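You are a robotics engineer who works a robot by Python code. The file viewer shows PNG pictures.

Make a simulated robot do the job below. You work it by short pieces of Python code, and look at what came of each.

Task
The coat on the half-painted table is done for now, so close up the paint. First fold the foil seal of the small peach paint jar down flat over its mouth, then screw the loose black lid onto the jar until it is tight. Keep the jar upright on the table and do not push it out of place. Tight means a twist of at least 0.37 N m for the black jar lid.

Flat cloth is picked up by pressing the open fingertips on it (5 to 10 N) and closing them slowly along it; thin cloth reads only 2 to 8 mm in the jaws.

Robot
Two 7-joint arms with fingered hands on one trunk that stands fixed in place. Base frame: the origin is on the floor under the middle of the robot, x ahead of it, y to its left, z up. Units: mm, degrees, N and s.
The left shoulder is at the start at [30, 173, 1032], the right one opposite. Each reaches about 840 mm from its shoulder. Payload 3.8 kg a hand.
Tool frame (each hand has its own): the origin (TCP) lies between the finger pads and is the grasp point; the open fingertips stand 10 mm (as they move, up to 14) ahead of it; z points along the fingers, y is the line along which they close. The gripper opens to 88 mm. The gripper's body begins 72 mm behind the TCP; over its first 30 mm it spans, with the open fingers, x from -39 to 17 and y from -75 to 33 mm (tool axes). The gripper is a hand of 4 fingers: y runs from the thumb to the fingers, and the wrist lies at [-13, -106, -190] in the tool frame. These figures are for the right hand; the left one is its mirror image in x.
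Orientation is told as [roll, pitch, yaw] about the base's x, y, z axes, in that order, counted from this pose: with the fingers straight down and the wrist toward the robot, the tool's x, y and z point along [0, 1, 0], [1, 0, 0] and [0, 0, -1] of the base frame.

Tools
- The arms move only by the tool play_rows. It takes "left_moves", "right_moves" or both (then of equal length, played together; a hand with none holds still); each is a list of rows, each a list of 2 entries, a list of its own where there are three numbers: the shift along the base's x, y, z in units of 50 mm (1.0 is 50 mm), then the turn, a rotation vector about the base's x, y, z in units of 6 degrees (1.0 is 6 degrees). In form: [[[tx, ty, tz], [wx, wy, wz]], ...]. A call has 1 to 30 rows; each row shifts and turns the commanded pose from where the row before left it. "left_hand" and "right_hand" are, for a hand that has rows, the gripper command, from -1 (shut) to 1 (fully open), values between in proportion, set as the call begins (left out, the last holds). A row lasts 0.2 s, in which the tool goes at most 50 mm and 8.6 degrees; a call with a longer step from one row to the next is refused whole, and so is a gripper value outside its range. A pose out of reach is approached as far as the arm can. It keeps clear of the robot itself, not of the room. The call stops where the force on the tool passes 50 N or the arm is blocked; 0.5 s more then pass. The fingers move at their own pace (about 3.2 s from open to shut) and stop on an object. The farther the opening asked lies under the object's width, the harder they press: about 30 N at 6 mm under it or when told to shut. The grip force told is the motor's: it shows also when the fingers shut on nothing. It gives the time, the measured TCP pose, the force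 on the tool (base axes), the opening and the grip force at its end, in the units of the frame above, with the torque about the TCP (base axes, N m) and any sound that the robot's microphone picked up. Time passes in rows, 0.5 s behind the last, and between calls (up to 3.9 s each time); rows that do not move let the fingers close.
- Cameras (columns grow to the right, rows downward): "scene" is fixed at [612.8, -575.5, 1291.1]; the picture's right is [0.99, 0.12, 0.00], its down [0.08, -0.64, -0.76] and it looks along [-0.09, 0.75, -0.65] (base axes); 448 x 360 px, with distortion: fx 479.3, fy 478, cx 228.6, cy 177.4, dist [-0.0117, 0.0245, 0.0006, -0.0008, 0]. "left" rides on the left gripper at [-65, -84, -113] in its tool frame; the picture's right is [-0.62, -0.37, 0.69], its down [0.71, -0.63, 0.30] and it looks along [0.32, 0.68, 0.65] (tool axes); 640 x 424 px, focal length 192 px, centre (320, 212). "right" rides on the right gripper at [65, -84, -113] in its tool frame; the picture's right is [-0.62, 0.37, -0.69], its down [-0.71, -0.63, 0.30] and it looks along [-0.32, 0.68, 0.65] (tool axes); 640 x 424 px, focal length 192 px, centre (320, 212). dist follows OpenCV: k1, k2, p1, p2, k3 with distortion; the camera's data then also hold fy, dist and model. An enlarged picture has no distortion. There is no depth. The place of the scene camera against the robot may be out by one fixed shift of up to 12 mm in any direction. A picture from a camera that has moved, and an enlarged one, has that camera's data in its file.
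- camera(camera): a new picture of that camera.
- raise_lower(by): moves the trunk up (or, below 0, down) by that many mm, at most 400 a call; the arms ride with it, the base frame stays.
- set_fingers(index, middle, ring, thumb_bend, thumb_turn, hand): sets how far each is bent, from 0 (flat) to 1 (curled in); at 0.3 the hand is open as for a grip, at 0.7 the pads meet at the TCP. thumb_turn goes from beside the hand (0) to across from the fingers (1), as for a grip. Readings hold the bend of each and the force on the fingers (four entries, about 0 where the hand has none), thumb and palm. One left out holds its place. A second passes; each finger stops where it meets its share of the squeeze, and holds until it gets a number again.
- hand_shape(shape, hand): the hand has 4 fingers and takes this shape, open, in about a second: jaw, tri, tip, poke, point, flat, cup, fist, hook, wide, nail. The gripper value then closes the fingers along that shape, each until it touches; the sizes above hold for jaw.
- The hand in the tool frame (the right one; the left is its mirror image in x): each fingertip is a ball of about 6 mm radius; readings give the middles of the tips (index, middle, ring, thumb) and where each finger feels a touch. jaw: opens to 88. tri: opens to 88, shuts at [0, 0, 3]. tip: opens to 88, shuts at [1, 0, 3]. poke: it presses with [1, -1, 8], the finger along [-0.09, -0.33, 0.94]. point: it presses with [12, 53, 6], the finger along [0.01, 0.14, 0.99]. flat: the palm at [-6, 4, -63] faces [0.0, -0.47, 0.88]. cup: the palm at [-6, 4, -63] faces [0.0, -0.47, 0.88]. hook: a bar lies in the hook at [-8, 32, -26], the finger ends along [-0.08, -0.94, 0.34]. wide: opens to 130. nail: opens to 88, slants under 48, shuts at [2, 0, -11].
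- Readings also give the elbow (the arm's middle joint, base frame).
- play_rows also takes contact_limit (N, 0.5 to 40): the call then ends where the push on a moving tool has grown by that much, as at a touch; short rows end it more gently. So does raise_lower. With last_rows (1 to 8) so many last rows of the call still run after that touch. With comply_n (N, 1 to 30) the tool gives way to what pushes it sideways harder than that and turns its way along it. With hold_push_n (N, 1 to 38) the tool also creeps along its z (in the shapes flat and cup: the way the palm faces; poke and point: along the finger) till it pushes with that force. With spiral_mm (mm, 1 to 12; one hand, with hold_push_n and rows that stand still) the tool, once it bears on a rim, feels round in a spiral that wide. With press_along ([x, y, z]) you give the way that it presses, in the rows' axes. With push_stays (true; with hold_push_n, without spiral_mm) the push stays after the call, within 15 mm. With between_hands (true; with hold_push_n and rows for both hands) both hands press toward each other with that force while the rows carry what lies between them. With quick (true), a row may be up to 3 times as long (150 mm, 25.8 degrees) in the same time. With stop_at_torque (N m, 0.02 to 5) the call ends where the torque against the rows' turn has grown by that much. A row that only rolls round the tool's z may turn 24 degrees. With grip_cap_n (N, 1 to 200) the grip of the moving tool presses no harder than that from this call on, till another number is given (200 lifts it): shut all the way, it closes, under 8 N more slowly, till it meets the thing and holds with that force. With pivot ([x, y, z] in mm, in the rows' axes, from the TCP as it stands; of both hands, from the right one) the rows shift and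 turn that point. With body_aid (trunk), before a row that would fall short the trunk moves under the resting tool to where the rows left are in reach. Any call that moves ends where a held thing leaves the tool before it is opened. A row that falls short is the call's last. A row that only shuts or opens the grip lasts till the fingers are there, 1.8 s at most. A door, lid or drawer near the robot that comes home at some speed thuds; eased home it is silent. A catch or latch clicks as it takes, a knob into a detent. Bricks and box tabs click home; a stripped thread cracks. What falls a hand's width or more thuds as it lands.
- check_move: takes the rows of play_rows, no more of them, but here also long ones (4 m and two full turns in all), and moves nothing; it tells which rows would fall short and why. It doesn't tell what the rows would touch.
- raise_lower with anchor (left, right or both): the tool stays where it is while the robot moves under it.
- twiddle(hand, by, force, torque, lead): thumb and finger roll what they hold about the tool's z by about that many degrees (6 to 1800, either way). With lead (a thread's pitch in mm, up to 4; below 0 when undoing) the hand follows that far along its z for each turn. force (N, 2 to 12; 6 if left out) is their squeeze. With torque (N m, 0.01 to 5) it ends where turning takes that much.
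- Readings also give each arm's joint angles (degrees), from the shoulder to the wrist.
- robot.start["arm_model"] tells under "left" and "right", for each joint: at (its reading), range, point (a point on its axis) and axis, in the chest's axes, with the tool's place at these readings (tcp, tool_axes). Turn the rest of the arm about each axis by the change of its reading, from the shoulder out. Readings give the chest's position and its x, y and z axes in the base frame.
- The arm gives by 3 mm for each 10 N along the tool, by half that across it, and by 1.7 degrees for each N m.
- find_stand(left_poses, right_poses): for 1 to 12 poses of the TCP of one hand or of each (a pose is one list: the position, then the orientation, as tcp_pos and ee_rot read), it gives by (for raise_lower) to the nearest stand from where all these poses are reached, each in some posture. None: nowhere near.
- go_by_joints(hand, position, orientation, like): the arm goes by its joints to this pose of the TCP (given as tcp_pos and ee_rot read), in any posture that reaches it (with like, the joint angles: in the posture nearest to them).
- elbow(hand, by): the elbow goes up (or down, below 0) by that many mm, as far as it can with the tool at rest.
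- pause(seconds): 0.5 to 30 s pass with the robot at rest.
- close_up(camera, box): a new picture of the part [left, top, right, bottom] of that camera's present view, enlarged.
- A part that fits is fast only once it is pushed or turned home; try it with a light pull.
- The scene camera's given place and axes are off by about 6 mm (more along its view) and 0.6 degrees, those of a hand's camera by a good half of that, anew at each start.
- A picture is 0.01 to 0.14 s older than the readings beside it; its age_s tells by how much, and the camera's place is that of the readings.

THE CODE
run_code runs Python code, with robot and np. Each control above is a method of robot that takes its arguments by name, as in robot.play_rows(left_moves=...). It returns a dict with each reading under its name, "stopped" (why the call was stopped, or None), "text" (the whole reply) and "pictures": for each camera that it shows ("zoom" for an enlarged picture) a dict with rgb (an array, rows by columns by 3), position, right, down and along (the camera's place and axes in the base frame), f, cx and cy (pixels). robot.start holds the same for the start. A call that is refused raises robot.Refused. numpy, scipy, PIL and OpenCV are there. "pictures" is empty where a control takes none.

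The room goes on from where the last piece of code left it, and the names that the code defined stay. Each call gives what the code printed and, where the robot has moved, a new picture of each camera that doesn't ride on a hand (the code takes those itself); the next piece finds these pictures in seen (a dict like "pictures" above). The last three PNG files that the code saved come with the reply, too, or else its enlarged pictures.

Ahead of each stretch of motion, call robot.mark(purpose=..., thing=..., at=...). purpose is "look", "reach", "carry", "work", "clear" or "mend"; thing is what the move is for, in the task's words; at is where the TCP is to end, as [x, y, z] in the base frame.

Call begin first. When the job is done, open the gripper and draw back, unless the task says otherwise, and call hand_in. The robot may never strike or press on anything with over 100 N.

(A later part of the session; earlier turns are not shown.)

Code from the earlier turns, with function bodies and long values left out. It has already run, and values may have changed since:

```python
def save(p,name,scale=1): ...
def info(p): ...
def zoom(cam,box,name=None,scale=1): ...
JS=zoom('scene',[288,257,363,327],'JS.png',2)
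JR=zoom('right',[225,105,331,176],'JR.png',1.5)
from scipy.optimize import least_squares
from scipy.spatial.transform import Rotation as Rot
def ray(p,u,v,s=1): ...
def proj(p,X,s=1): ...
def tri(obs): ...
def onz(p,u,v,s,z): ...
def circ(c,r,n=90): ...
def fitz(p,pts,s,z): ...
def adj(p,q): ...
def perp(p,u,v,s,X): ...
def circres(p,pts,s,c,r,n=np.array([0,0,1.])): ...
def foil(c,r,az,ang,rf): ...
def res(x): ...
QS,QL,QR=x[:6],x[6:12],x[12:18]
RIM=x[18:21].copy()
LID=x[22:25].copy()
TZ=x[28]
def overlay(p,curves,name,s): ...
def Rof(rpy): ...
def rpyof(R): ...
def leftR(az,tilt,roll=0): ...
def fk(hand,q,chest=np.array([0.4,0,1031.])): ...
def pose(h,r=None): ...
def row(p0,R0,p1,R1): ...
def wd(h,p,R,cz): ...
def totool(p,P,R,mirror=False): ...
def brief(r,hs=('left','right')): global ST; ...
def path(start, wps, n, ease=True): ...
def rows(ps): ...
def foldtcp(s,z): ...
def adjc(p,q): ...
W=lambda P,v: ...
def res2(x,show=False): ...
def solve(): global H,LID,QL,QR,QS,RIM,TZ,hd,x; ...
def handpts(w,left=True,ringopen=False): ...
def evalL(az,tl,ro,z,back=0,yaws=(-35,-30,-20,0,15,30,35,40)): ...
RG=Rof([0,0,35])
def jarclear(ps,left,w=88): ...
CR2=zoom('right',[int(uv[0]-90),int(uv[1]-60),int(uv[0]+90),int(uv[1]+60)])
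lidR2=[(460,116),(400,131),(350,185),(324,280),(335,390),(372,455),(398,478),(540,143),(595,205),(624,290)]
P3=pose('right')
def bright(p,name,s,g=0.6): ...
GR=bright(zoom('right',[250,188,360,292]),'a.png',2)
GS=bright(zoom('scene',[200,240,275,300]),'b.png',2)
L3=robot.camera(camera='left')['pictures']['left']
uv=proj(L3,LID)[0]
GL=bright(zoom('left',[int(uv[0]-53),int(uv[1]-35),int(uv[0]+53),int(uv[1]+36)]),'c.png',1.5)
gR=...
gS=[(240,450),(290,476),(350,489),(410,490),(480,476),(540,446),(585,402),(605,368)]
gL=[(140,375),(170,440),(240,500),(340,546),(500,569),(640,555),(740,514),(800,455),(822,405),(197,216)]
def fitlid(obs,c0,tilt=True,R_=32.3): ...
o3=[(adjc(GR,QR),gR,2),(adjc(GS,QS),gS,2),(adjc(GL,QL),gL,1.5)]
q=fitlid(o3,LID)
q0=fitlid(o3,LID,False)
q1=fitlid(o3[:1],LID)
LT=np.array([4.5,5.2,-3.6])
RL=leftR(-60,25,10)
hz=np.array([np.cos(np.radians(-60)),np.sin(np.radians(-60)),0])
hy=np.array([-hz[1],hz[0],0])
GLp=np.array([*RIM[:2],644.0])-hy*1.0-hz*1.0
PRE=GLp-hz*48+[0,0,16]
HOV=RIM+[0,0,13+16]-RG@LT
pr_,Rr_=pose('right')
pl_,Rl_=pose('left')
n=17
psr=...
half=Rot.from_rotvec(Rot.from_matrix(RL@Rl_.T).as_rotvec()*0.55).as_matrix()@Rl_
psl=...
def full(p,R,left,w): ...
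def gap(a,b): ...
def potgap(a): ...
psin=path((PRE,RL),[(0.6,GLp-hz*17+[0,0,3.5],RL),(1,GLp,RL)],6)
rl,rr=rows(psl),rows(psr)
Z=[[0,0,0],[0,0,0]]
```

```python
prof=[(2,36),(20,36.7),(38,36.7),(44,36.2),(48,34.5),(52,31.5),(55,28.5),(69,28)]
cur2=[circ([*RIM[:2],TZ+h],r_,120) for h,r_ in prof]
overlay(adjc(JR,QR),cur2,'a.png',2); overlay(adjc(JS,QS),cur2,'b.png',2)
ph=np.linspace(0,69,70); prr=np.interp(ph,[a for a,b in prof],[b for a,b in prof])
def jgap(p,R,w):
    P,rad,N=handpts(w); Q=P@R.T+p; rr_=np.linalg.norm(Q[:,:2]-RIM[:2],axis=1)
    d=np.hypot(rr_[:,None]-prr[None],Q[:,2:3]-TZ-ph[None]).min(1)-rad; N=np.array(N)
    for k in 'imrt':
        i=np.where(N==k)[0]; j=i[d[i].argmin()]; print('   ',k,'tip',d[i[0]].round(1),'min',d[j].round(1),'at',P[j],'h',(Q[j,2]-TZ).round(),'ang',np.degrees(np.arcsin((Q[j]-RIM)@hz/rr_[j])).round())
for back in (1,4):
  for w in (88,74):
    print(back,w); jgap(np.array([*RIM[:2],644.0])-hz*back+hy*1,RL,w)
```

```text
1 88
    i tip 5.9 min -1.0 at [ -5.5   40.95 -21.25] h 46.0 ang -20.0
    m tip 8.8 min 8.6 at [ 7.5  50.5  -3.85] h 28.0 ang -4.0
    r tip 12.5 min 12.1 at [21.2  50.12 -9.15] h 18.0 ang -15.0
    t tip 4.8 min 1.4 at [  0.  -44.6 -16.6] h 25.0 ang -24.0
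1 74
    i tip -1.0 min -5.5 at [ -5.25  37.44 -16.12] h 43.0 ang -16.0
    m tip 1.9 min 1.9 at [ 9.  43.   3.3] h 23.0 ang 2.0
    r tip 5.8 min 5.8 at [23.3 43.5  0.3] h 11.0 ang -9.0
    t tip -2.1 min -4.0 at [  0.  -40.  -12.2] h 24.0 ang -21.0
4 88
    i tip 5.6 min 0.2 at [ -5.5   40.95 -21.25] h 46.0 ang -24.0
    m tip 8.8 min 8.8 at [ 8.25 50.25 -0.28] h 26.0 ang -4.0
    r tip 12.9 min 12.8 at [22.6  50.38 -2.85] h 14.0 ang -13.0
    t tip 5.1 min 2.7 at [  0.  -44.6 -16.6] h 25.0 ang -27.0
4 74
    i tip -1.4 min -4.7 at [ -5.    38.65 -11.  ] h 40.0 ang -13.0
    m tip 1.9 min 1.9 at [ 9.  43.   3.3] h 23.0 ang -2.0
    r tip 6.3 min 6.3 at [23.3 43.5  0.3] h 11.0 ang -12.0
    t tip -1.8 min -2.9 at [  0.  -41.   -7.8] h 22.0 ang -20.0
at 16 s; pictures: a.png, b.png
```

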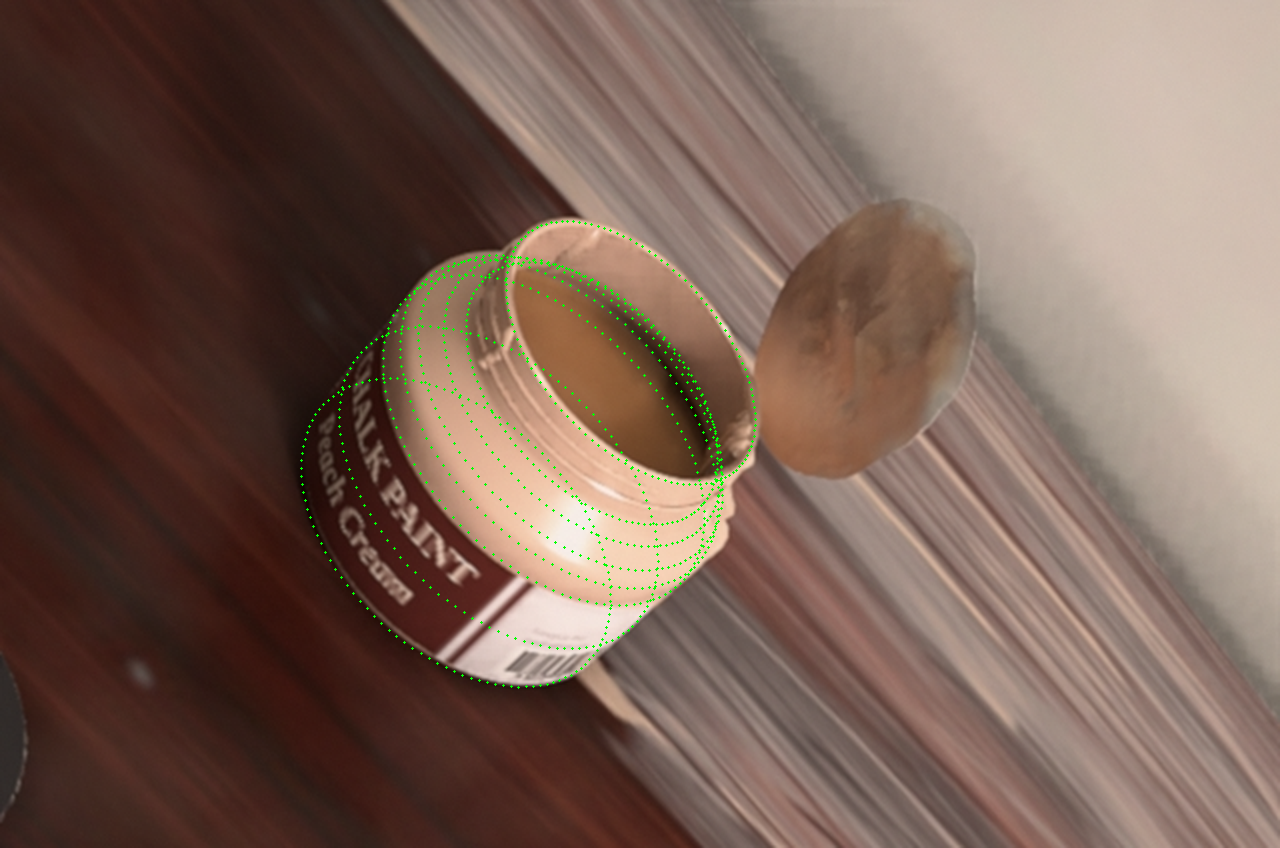

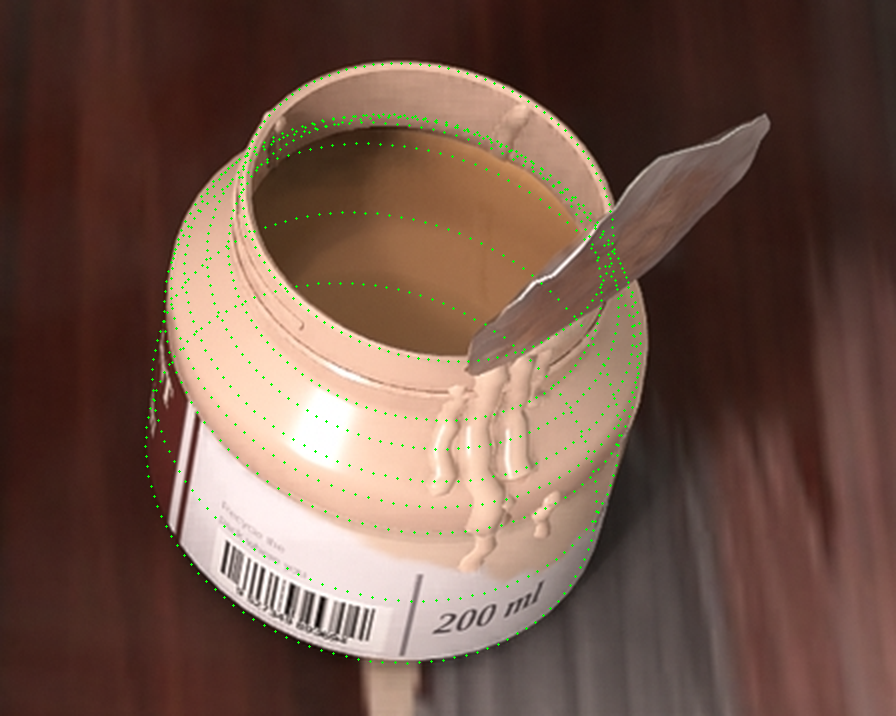

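```python
GLp=np.array([*RIM[:2],644.5])+hy*1.0-hz*3.0; PRE=GLp-hz*46+[0,0,16]
psl=path((pl_,Rl_),[(0.5,np.array([640,50,790.]),half),(0.88,PRE-hz*16+[0,0,16],Rot.from_rotvec(Rot.from_matrix(RL@Rl_.T).as_rotvec()*0.94).as_matrix()@Rl_),(1,PRE,RL)],n)
robot.mark(purpose='carry',thing='black jar lid',at=list(map(float,HOV)))
r=brief(robot.play_rows(left_moves=rows(psl),right_moves=rr)); print(r['right_fingertips'],r['left_elbow'],r['right_elbow']); print(PRE,rpyof(RL),HOV)
P4=pose('right')
GR4=bright(zoom('right',[210,180,370,310]),'a.png',2); GS4=bright(zoom('scene',[255,215,380,335]),'b.png',2,0.8)
L4=robot.camera(camera='left')['pictures']['left']; bright(L4,'c.png',1.5,0.8)
```

```text
t 19.7 stopped: None chest [0.9, 0.2, 993.6]
  left tcp_pos=[683.2, -63.4, 662.7] ee_rot=[-64.6, -8.9, 25.6] ft_force=[1.2, 0.8, 0.1] wrist_torque=[0.03, 0.02, -0.01] grip_width=87.7 grasp_force=0.1 finger forces=[0.1, 0.0, 0.0, 0.0, 0.0, 0.1] joint angles=[11.6, 95.1, 24.3, 64.3, -26.2, -40.1, 33.0]
  right tcp_pos=[704.3, -113.7, 713.4] ee_rot=[0.3, -0.1, 35.2] ft_force=[0.0, 0.4, -0.7] wrist_torque=[-0.03, 0.01, -0.02] grip_width=55.9 grasp_force=17.9 finger forces=[5.5, 11.6, 0.0, 0.0, 16.6, 0.1] joint angles=[4.6, 76.6, 1.2, 44.0, 8.6, 30.5, -51.3]
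   ['right_touch: [[7.7, 36.8, 0.2], [-7.2, 34.8, 2.0], -, [0.3, -28.1, 1.7]]', "left joints allow a turn about the tool's z of: [50.0, -50.0]", "right joints allow a turn about the tool's z of: [90.0, -10.0]"]
[[7.1, 39.7, 5.5], [-6.9, 36.4, 3.2], [-21.0, -3.7, -54.7], [-1.1, -31.2, 2.6]] [344.9, 200.9, 920.1] [349.9, -211.5, 1023.8]
[683.68 -64.16 660.5 ] [-64.66  -9.05  25.74] [ 705.64 -113.77  713.55]
at 20 s; pictures: scene, a.png, b.png, c.png
```

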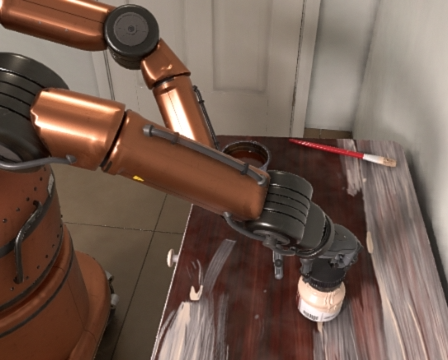

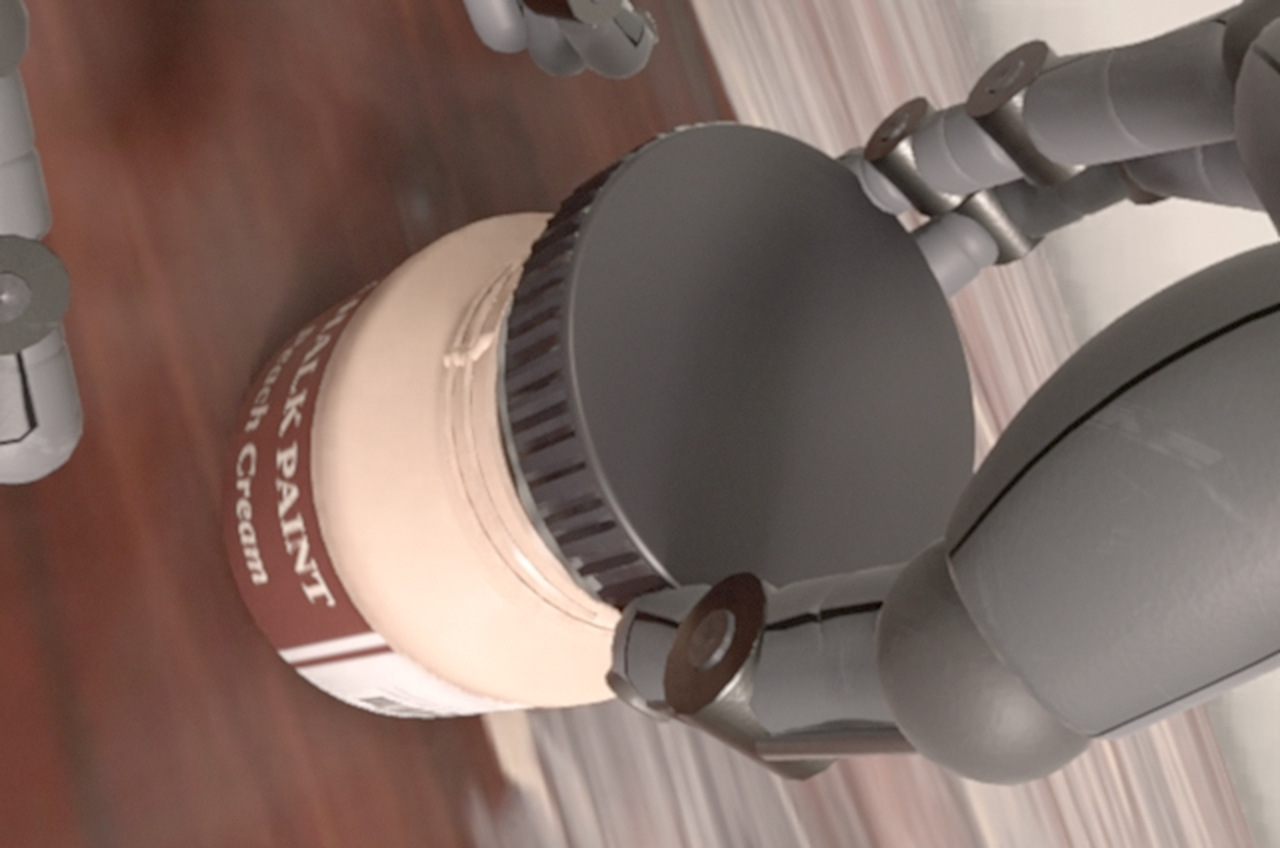

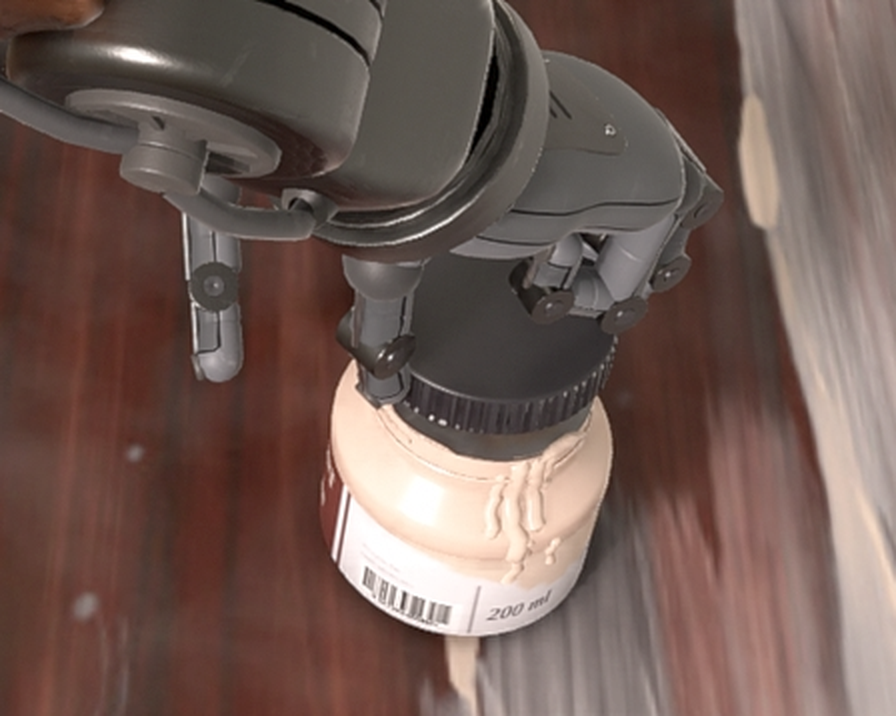

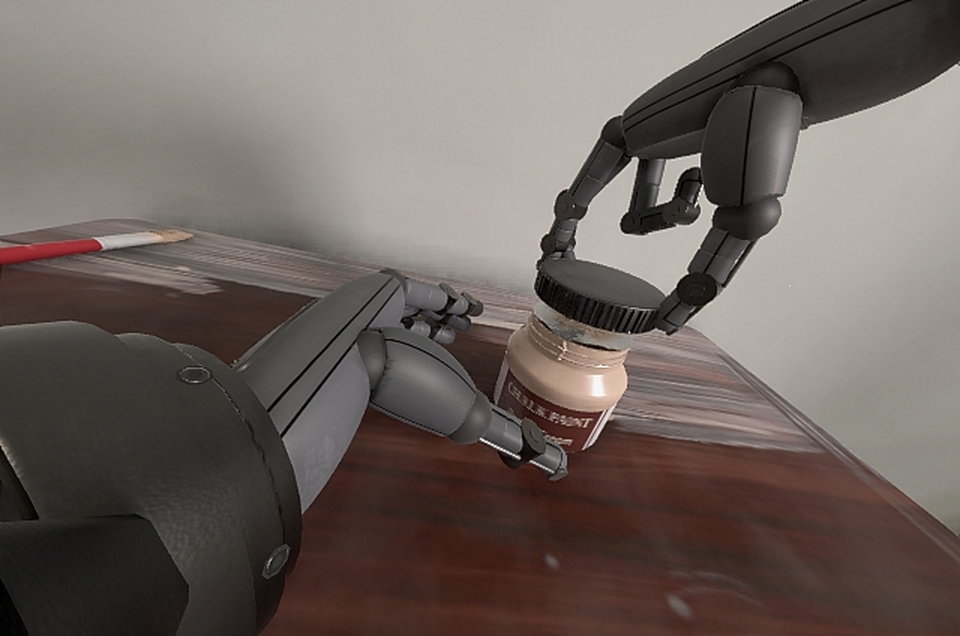

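```python
GL4=bright(zoom('left',[335,165,455,265]),'a.png',2,0.75)
overlay(adjc(GL4,QL),[circ(RIM,28),circ(W(P4,LT),32.3),circ(W(P4,LT)-[0,0,13],32.6),circ([*RIM[:2],TZ+44],36.5)],'b.png',2)
R4=robot.camera(camera='right')['pictures']['right']; bright(R4,'c.png',1.5,0.8)
```

```text
at 20 s; pictures: a.png, b.png, c.png
```

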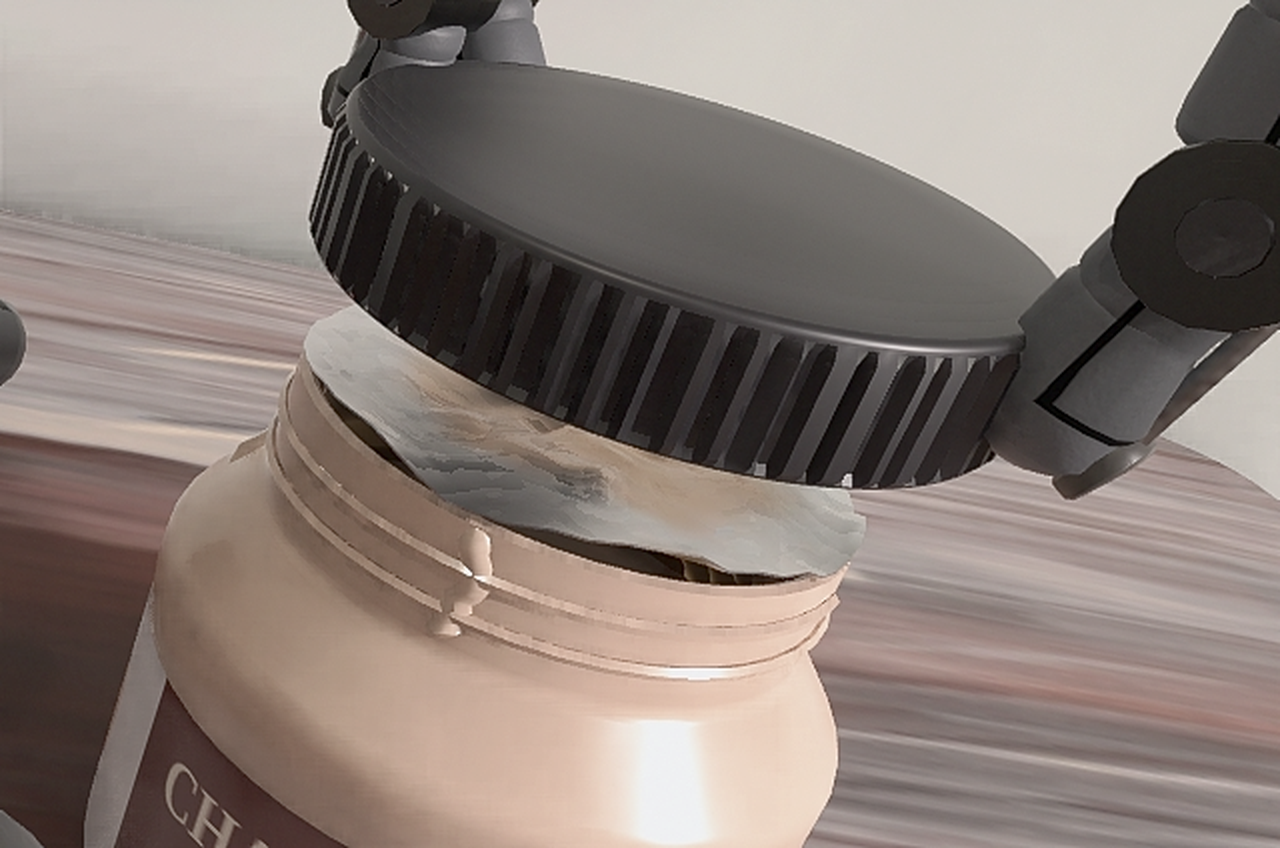

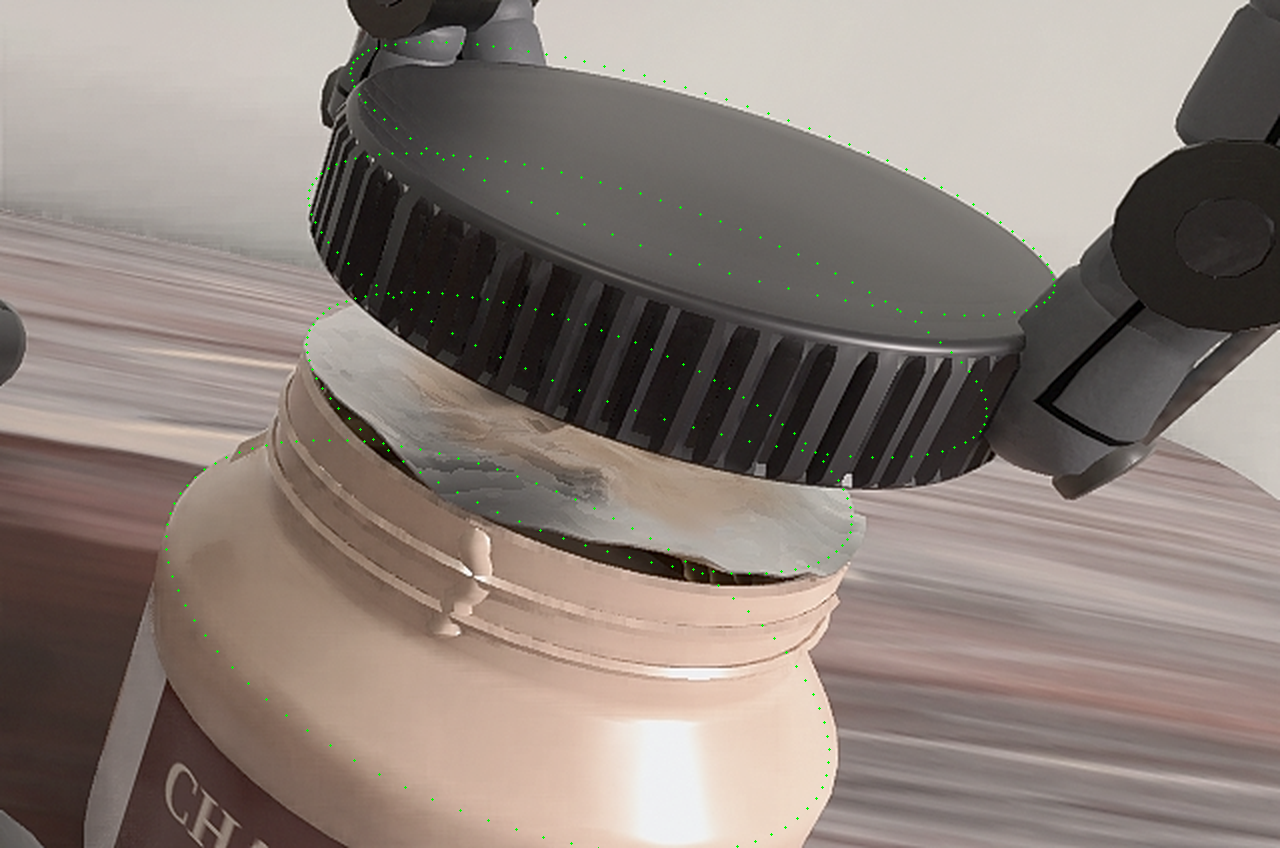

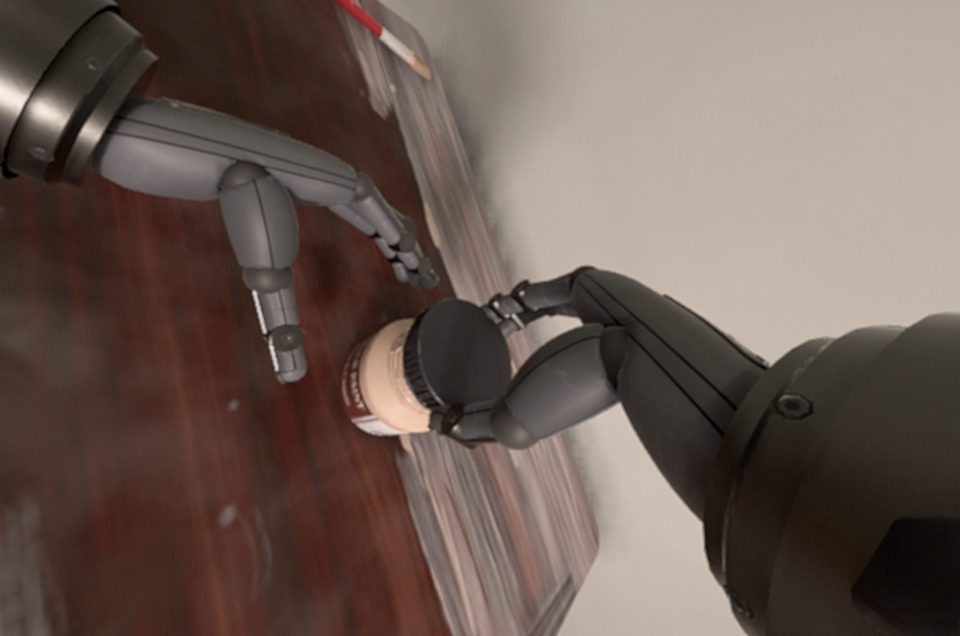

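```python
robot.mark(purpose='reach',thing='small peach paint jar',at=list(map(float,GLp)))
p,R=pose('left'); p=p+[0,-0.4,-1.0]
psin=path((p,R),[(0.6,GLp-hz*17+[0,0,3.5],RL),(1,GLp,RL)],6)
r=brief(robot.play_rows(left_moves=rows(psin))); print(GLp)
e=pose('left')[0]-GLp; print(e@hz,e@hy,e[2])
R5=robot.camera(camera='right')['pictures']['right']; bright(R5,'c.png',1.5,0.8)
b=zoom('scene',[255,215,380,335],'b.png',2)
```

```text
t 21.2 stopped: None chest [0.9, 0.1, 993.6]
  left tcp_pos=[707.1, -103.9, 645.5] ee_rot=[-64.7, -9.2, 25.8] ft_force=[0.2, -0.1, 0.4] wrist_torque=[-0.03, 0.0, 0.0] grip_width=87.7 grasp_force=0.0 finger forces=[0.1, 0.0, 0.0, 0.1, 0.0, 0.0] joint angles=[4.4, 105.4, 25.9, 44.0, -27.7, -32.7, 36.6]
  right tcp_pos=[704.3, -113.8, 713.4] ee_rot=[0.3, -0.1, 35.2] ft_force=[0.2, 0.6, -0.7] wrist_torque=[0.04, -0.02, -0.04] grip_width=55.8 grasp_force=17.6 finger forces=[5.6, 11.8, 0.0, 0.1, 16.6, 0.0] joint angles=[4.6, 76.5, 1.2, 44.0, 8.6, 30.6, -51.3]
   ['right_touch: [[6.5, 36.2, 0.0], [-7.0, 34.1, 3.0], -, [0.8, -28.5, 0.5]]', "left joints allow a turn about the tool's z of: [20.0, -40.0]"]
[ 706.68 -104.    644.5 ]
0.1226587327450912 0.4132329753849535 1.0
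at 21 s; pictures: scene, c.png, b.png
```

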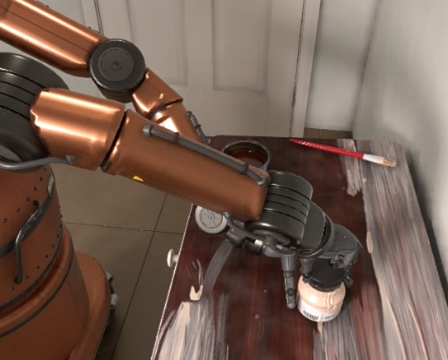

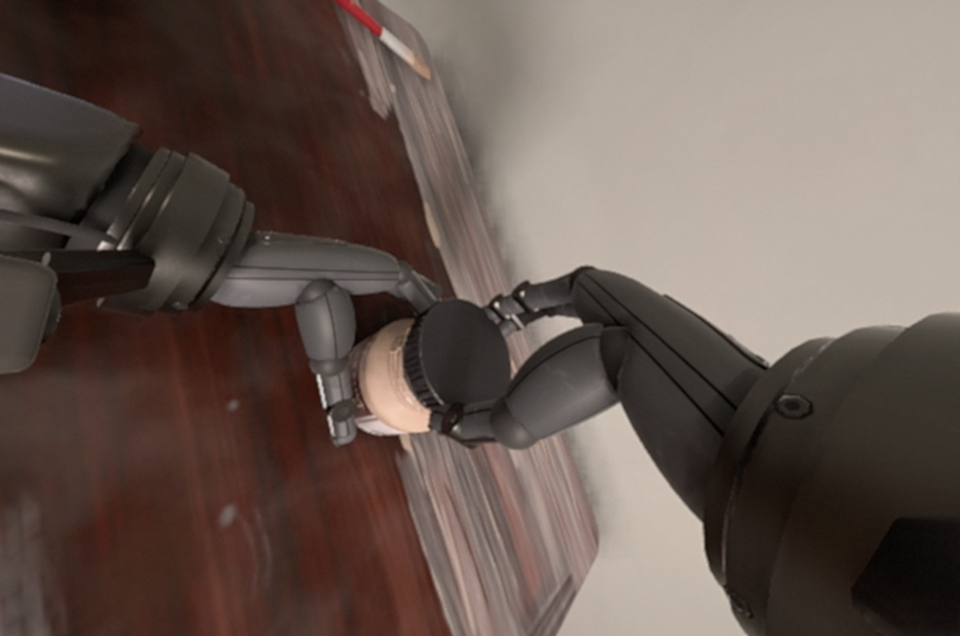

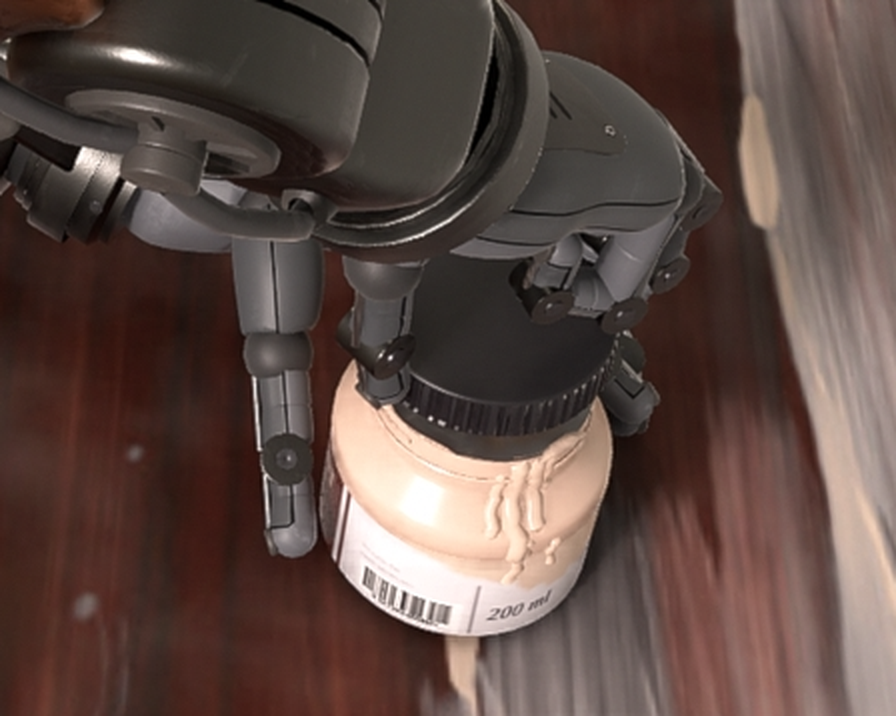

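```python
robot.mark(purpose='work',thing='small peach paint jar (hold it still)',at=list(map(float,GLp)))
r=brief(robot.play_rows(left_moves=[Z]*5,left_hand=-1,grip_cap_n=7)); print(r['left_fingertips'])
b=zoom('scene',[275,245,375,335]); overlay(adjc(b,QS),cur2[:1]+cur2[3:4]+cur2[-1:],'b.png',2)
a=bright(zoom('left',[280,140,460,330]),'a.png',2,0.75)
```

```text
t 23.6 stopped: None chest [1.0, 0.1, 993.6]
  left tcp_pos=[706.8, -104.1, 645.2] ee_rot=[-64.6, -9.1, 25.8] ft_force=[-0.3, 0.3, 1.0] wrist_torque=[-0.04, 0.07, -0.01] grip_width=69.6 grasp_force=6.9 finger forces=[4.4, 1.9, 0.0, 0.1, 6.6, 0.1] joint angles=[4.4, 105.4, 25.9, 44.0, -27.6, -32.7, 36.5]
  right tcp_pos=[704.3, -113.8, 713.3] ee_rot=[0.3, -0.1, 35.2] ft_force=[-0.1, -0.3, 0.2] wrist_torque=[0.0, -0.02, -0.02] grip_width=56.1 grasp_force=17.8 finger forces=[4.6, 11.7, 0.0, 0.1, 15.5, 0.0] joint angles=[4.6, 76.6, 1.2, 44.0, 8.6, 30.6, -51.3]
   ['left_mean force: [-0.11, -0.15, 0.11]', 'left_touch: [[-6.0, 38.6, 0.0], [8.2, 35.7, 3.9], -, [-0.4, -37.3, 2.4]]', 'right_mean force: [0.23, -0.01, 0.03]', 'right_touch: [[6.7, 35.2, 0.8], [-6.7, 34.0, 3.2], -, [-1.0, -28.2, 1.2]]', "left joints allow a turn about the tool's z of: [20.0, -40.0]"]
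[[-4.4, 42.4, 4.3], [9.1, 39.2, 2.7], [23.0, 35.5, 0.6], [0.2, -40.8, 2.6]]
at 24 s; pictures: scene, b.png, a.png
```

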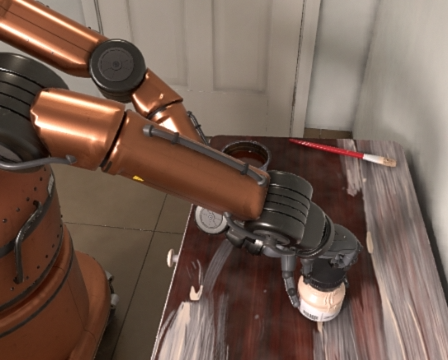

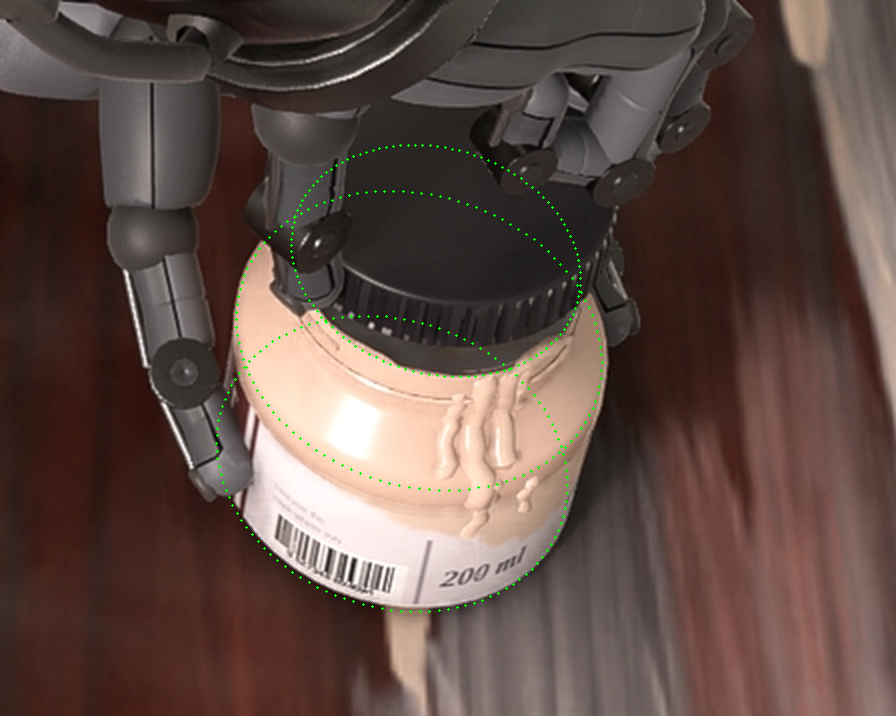

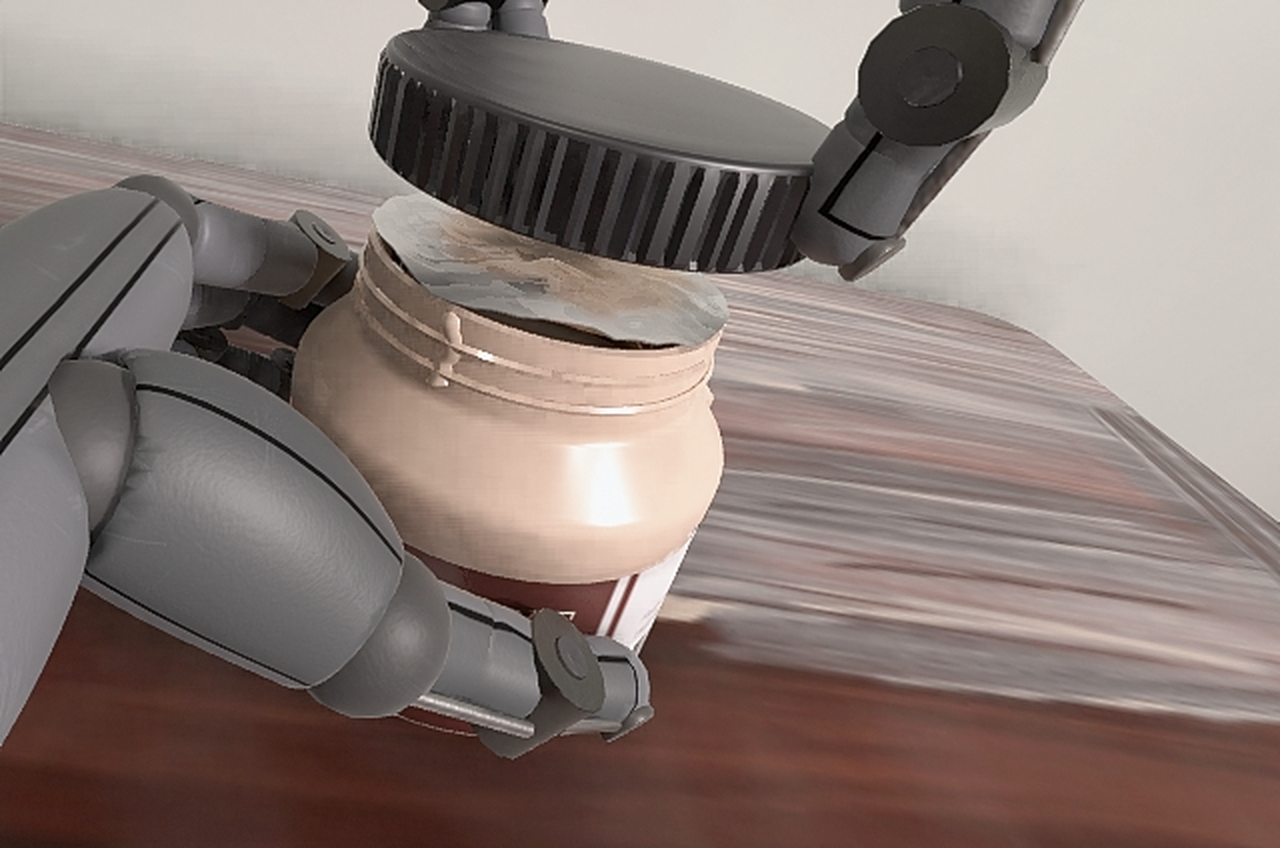

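```python
P5=pose('right')
GL5=bright(zoom('left',[296,140,446,240]),'a.png',2,0.7)
GR5=bright(zoom('right',[240,188,360,292]),'b.png',2,0.6)
GS5=bright(zoom('scene',[288,252,363,327]),'c.png',2.5,0.6)
```

```text
at 24 s; pictures: a.png, b.png, c.png
```

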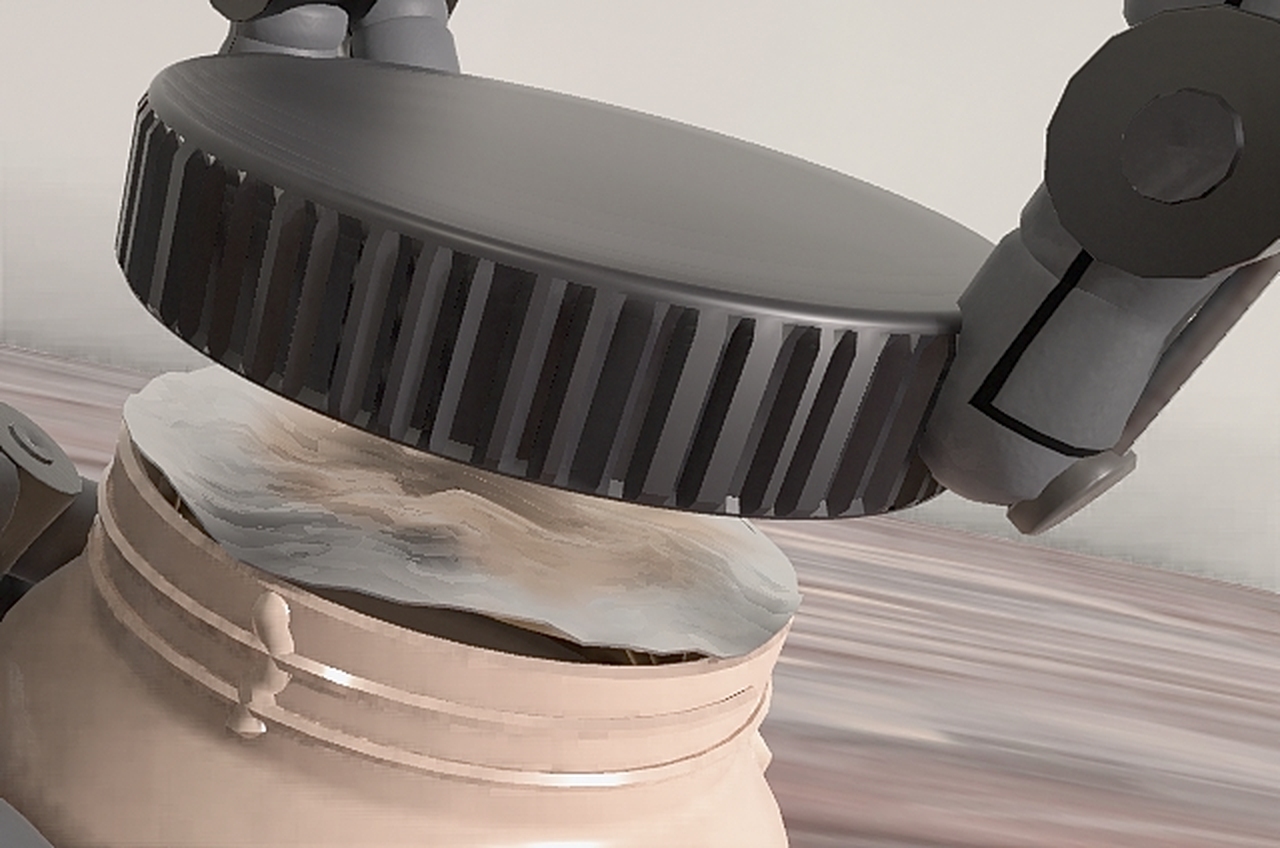

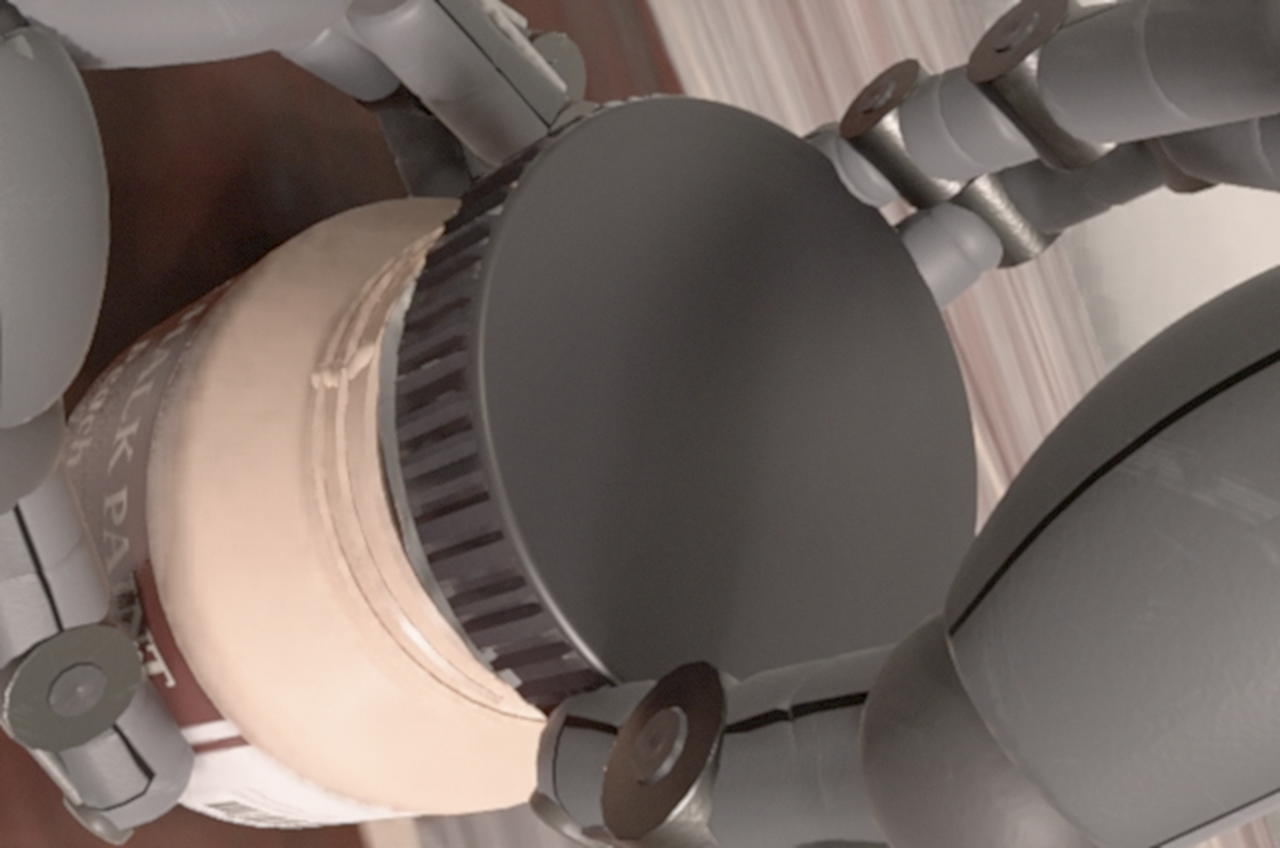

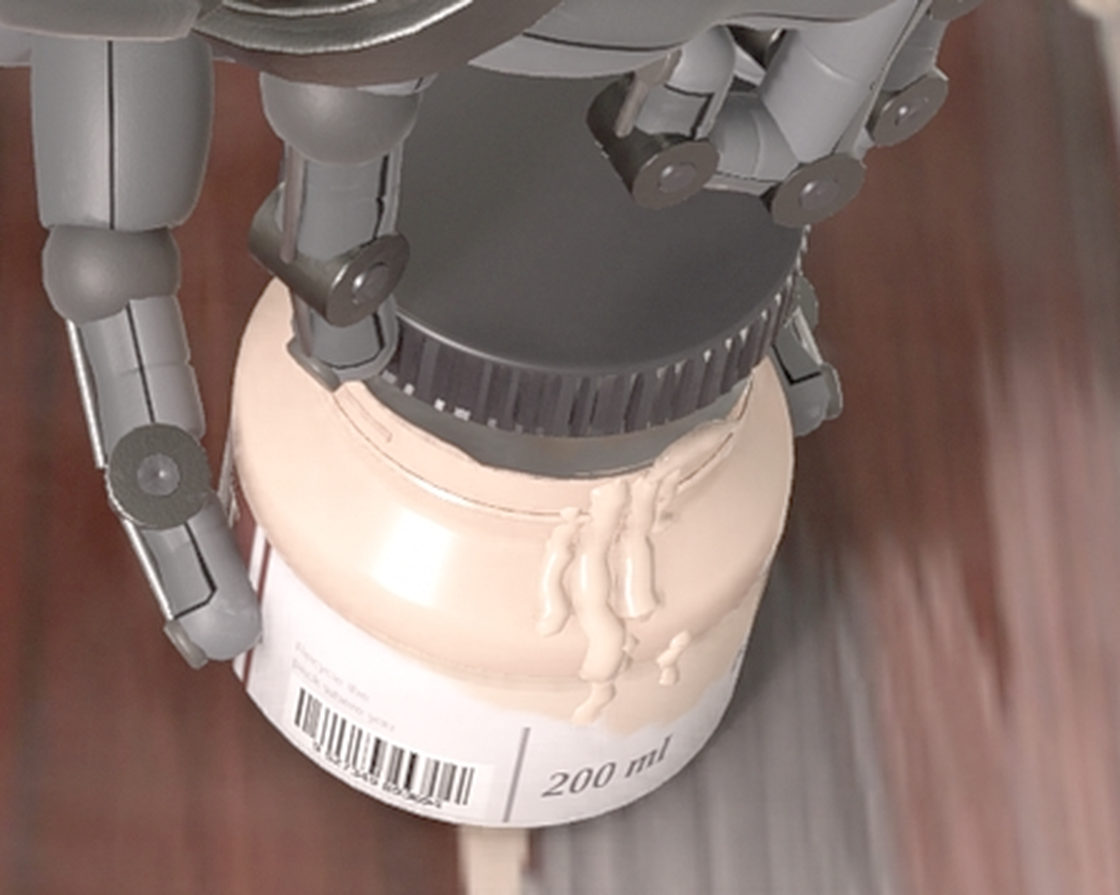

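```python
E5={'l':(GL5,2,[(150,95),(185,61),(250,53),(400,65),(560,93),(720,135),(880,189),(990,243),(170,125),(250,168),(400,222),(560,268),(720,302),(860,321),(950,324)],[(118,255),(150,312),(215,362),(300,405),(420,450),(560,487),(700,513),(820,519),(900,511),(942,492)],[(123,425),(140,470),(200,532),(330,598),(450,638),(570,660),(680,663),(750,652),(792,620)]),
'r':(GR5,2,[(680,97),(600,112),(530,170),(488,260),(479,370),(497,490),(540,590),(600,670),(780,120),(900,235),(950,340),(975,450),(976,520)],[(460,205),(425,265),(399,350),(396,430),(415,530),(455,615),(520,692)],[(384,340),(378,420),(390,505),(420,578),(470,648)]),
's':(GS5,2.5,[(410,322),(470,351),(550,370),(630,368),(700,345),(760,305),(795,255)],[(385,383),(440,412),(510,433),(590,437),(660,426),(720,398),(765,360)],[(365,390),(420,432),(500,470),(580,478),(650,467),(740,400)])}
def nn(a,b): v=np.array([a,b,1.]); return v/np.linalg.norm(v)
def rs(q,show=False):
    nl=nn(*q[3:5]); nj=nn(*q[8:10]); out=[(q[10]-13)/0.5,(q[11]-32.3)/0.3,(q[12]-32.6)/0.3]; out=[np.array(out),q[13:22]/0.6]
    for i,(k,Q) in enumerate((('l',QL),('r',QR),('s',QS))):
        p,s,top,bot,rim=E5[k]; p=adjc(p,Q+np.r_[q[13+3*i:16+3*i],0,0,0])
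        e=[circres(p,top,s,q[:3],q[11],nl),circres(p,bot,s,q[:3]-nl*q[10],q[12],nl),circres(p,rim,s,q[5:8],27.9,nj)]
        if show: print(k,[np.abs(a).max().round(2) for a in e])
        out+=[a/0.3 for a in e]
    return np.concatenate(out)
f=least_squares(rs,np.r_[W(P5,LT),0,0,RIM,0,0,13,32.3,32.6,np.zeros(9)]); q=f.x; rs(q,True)
NL=nn(*q[3:5]); LB=q[:3]-NL*q[10]; RIM5=q[5:8].copy()
print('top',q[:3],'bottom',LB,'tilt',np.degrees(q[3:5]),'rim',q[5:8],'tilt',np.degrees(q[8:10]),q[10:13],q[13:])
print('tool top',P5[1].T@(q[:3]-P5[0]),'bottom',P5[1].T@(LB-P5[0]),'n',P5[1].T@NL)
import cv2
def rewarp(p,ref):
    k=p['f']/ref['f']; M=np.array([[k,0,p['cx']-k*ref['cx']],[0,k,p['cy']-k*ref['cy']]])
    return cv2.warpAffine(np.asarray(p['rgb']).astype('uint8'),M,ref['rgb'].shape[1::-1],flags=cv2.INTER_LINEAR|cv2.WARP_INVERSE_MAP)
def jarshift():
    p=zoom('scene',[288,257,363,327]); A_=cv2.cvtColor(np.asarray(JS['rgb']).astype('uint8'),cv2.COLOR_RGB2GRAY); B_=cv2.cvtColor(rewarp(p,JS),cv2.COLOR_RGB2GRAY)
    for nm,(l,t_,r_,b_) in {'barcode':(108,268,190,322),'200ml':(212,288,276,320),'drips':(212,205,282,285)}.items():
        m=cv2.matchTemplate(B_,A_[t_:b_,l:r_],cv2.TM_CCOEFF_NORMED); _,v,_,loc=cv2.minMaxLoc(m); print(nm,'shift mm',(np.array(loc)-[l,t_])*770/JS['f'],round(v,2))
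    return p
_=jarshift()
```

```text
l [np.float64(0.46), np.float64(0.15), np.float64(0.41)]
r [np.float64(0.46), np.float64(0.33), np.float64(0.53)]
s [np.float64(0.46), np.float64(0.47), np.float64(0.48)]
top [ 704.65 -108.01  715.77] bottom [ 704.78 -108.27  703.17] tilt [-0.6   1.15] rim [ 707.28 -106.84  687.44] tilt [1.03 0.01] [12.61 32.13 32.58] [ 0.71 -0.52  0.66 -0.66 -0.55 -0.32 -0.22  0.17  0.13]
tool top [ 4.54  3.63 -2.44] bottom [ 4.19  3.57 10.16] n [ 0.03  0.   -1.  ]
barcode shift mm [ 0.   -0.32] 0.99
200ml shift mm [ 0.   -0.32] 0.99
drips shift mm [ 0.   -0.32] 0.98
at 24 s; pictures: 106_zoom.png
```

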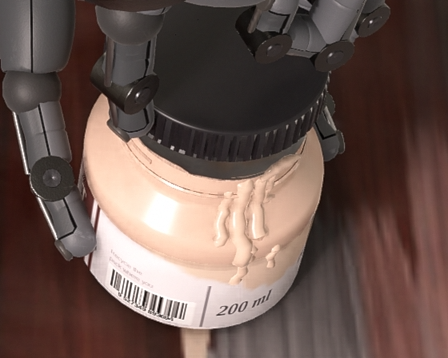

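```python
AX=np.array([707.3,-106.85,687.5])
nl=nn(*np.radians([-1.0,1.15])); LBt=P5[1].T@(LB-P5[0]); NT=P5[1].T@nl
Rlev=Rot.from_euler('z',-2,degrees=True).as_matrix()@Rot.from_rotvec(np.cross(nl,[0,0,1])).as_matrix()@P5[1]
T=AX+[0,0,3.5]-Rlev@LBt; print(T,rpyof(Rlev),wd('right',T-[0,0,12],Rlev,994))
robot.mark(purpose='carry',thing='black jar lid',at=list(map(float,T-[0,0,10])))
r=brief(robot.play_rows(right_moves=rows(path(P5,[(0.55,T+[0,0,5],Rlev),(1,T,Rlev)],4))))
P6=pose('right'); print('lid bottom - rim',W(P6,LBt)-AX,np.degrees((P6[1]@NT)[:2]))
def lidcur(P):
    n_=P[1]@NT; e1=np.cross(n_,[1,0,0]);e1/=np.linalg.norm(e1);e2=np.cross(n_,e1); t=np.linspace(0,6.28,90); c=W(P,LBt)
    return [c+32.6*(np.outer(np.cos(t),e1)+np.outer(np.sin(t),e2)),c+n_*12.6+32.15*(np.outer(np.cos(t),e1)+np.outer(np.sin(t),e2))]
QL2=QL+np.r_[q[13:16],0,0,0];QR2=QR+np.r_[q[16:19],0,0,0];QS2=QS+np.r_[q[19:22],0,0,0]
def views(cur):
    a=bright(zoom('left',[290,150,450,256]),'a.png',1.5,0.7); overlay(adjc(a,QL2),cur,'a.png',1.5)
    b=bright(zoom('right',[230,180,370,300]),'b.png',1.5,0.6); overlay(adjc(b,QR2),cur,'b.png',1.5)
    c=bright(zoom('scene',[288,252,363,327]),'c.png',2,0.6); overlay(adjc(c,QS2),cur,'c.png',2)
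    return a,b,c
V=views(lidcur(P6)+[circ(AX,27.9)])
```

```text
[ 706.79 -112.57  701.03] [ 1.82  0.05 33.2 ] 609.6815937611213
t 25.6 stopped: None chest [0.9, 0.1, 993.6]
  left tcp_pos=[706.8, -104.1, 645.3] ee_rot=[-64.6, -9.1, 25.8] ft_force=[1.0, -0.7, 0.4] wrist_torque=[-0.02, 0.07, -0.02] grip_width=69.7 grasp_force=7.2 finger forces=[4.0, 2.3, 0.1, 0.1, 6.6, 0.1] joint angles=[4.4, 105.4, 25.9, 44.1, -27.5, -32.7, 36.5]
  right tcp_pos=[706.9, -111.3, 702.8] ee_rot=[1.5, -0.1, 32.7] ft_force=[0.5, 0.0, -0.5] wrist_torque=[-0.05, 0.02, 0.01] grip_width=56.3 grasp_force=17.4 finger forces=[5.3, 11.9, 0.0, 0.1, 16.5, 0.0] joint angles=[4.5, 78.7, 0.5, 41.8, 9.2, 30.4, -49.0]
   ['left_touch: [[-5.9, 38.1, 0.2], [7.5, 34.6, 4.3], -, [0.8, -35.8, 2.1]]', 'right_touch: [[7.0, 35.3, -0.1], [-6.2, 33.5, 3.4], -, [0.8, -27.8, 1.4]]', "right joints allow a turn about the tool's z of: [80.0, -10.0]"]
lid bottom - rim [0.21 1.24 5.26] [-0.3   0.18]
at 26 s; pictures: scene, a.png, b.png, c.png
```

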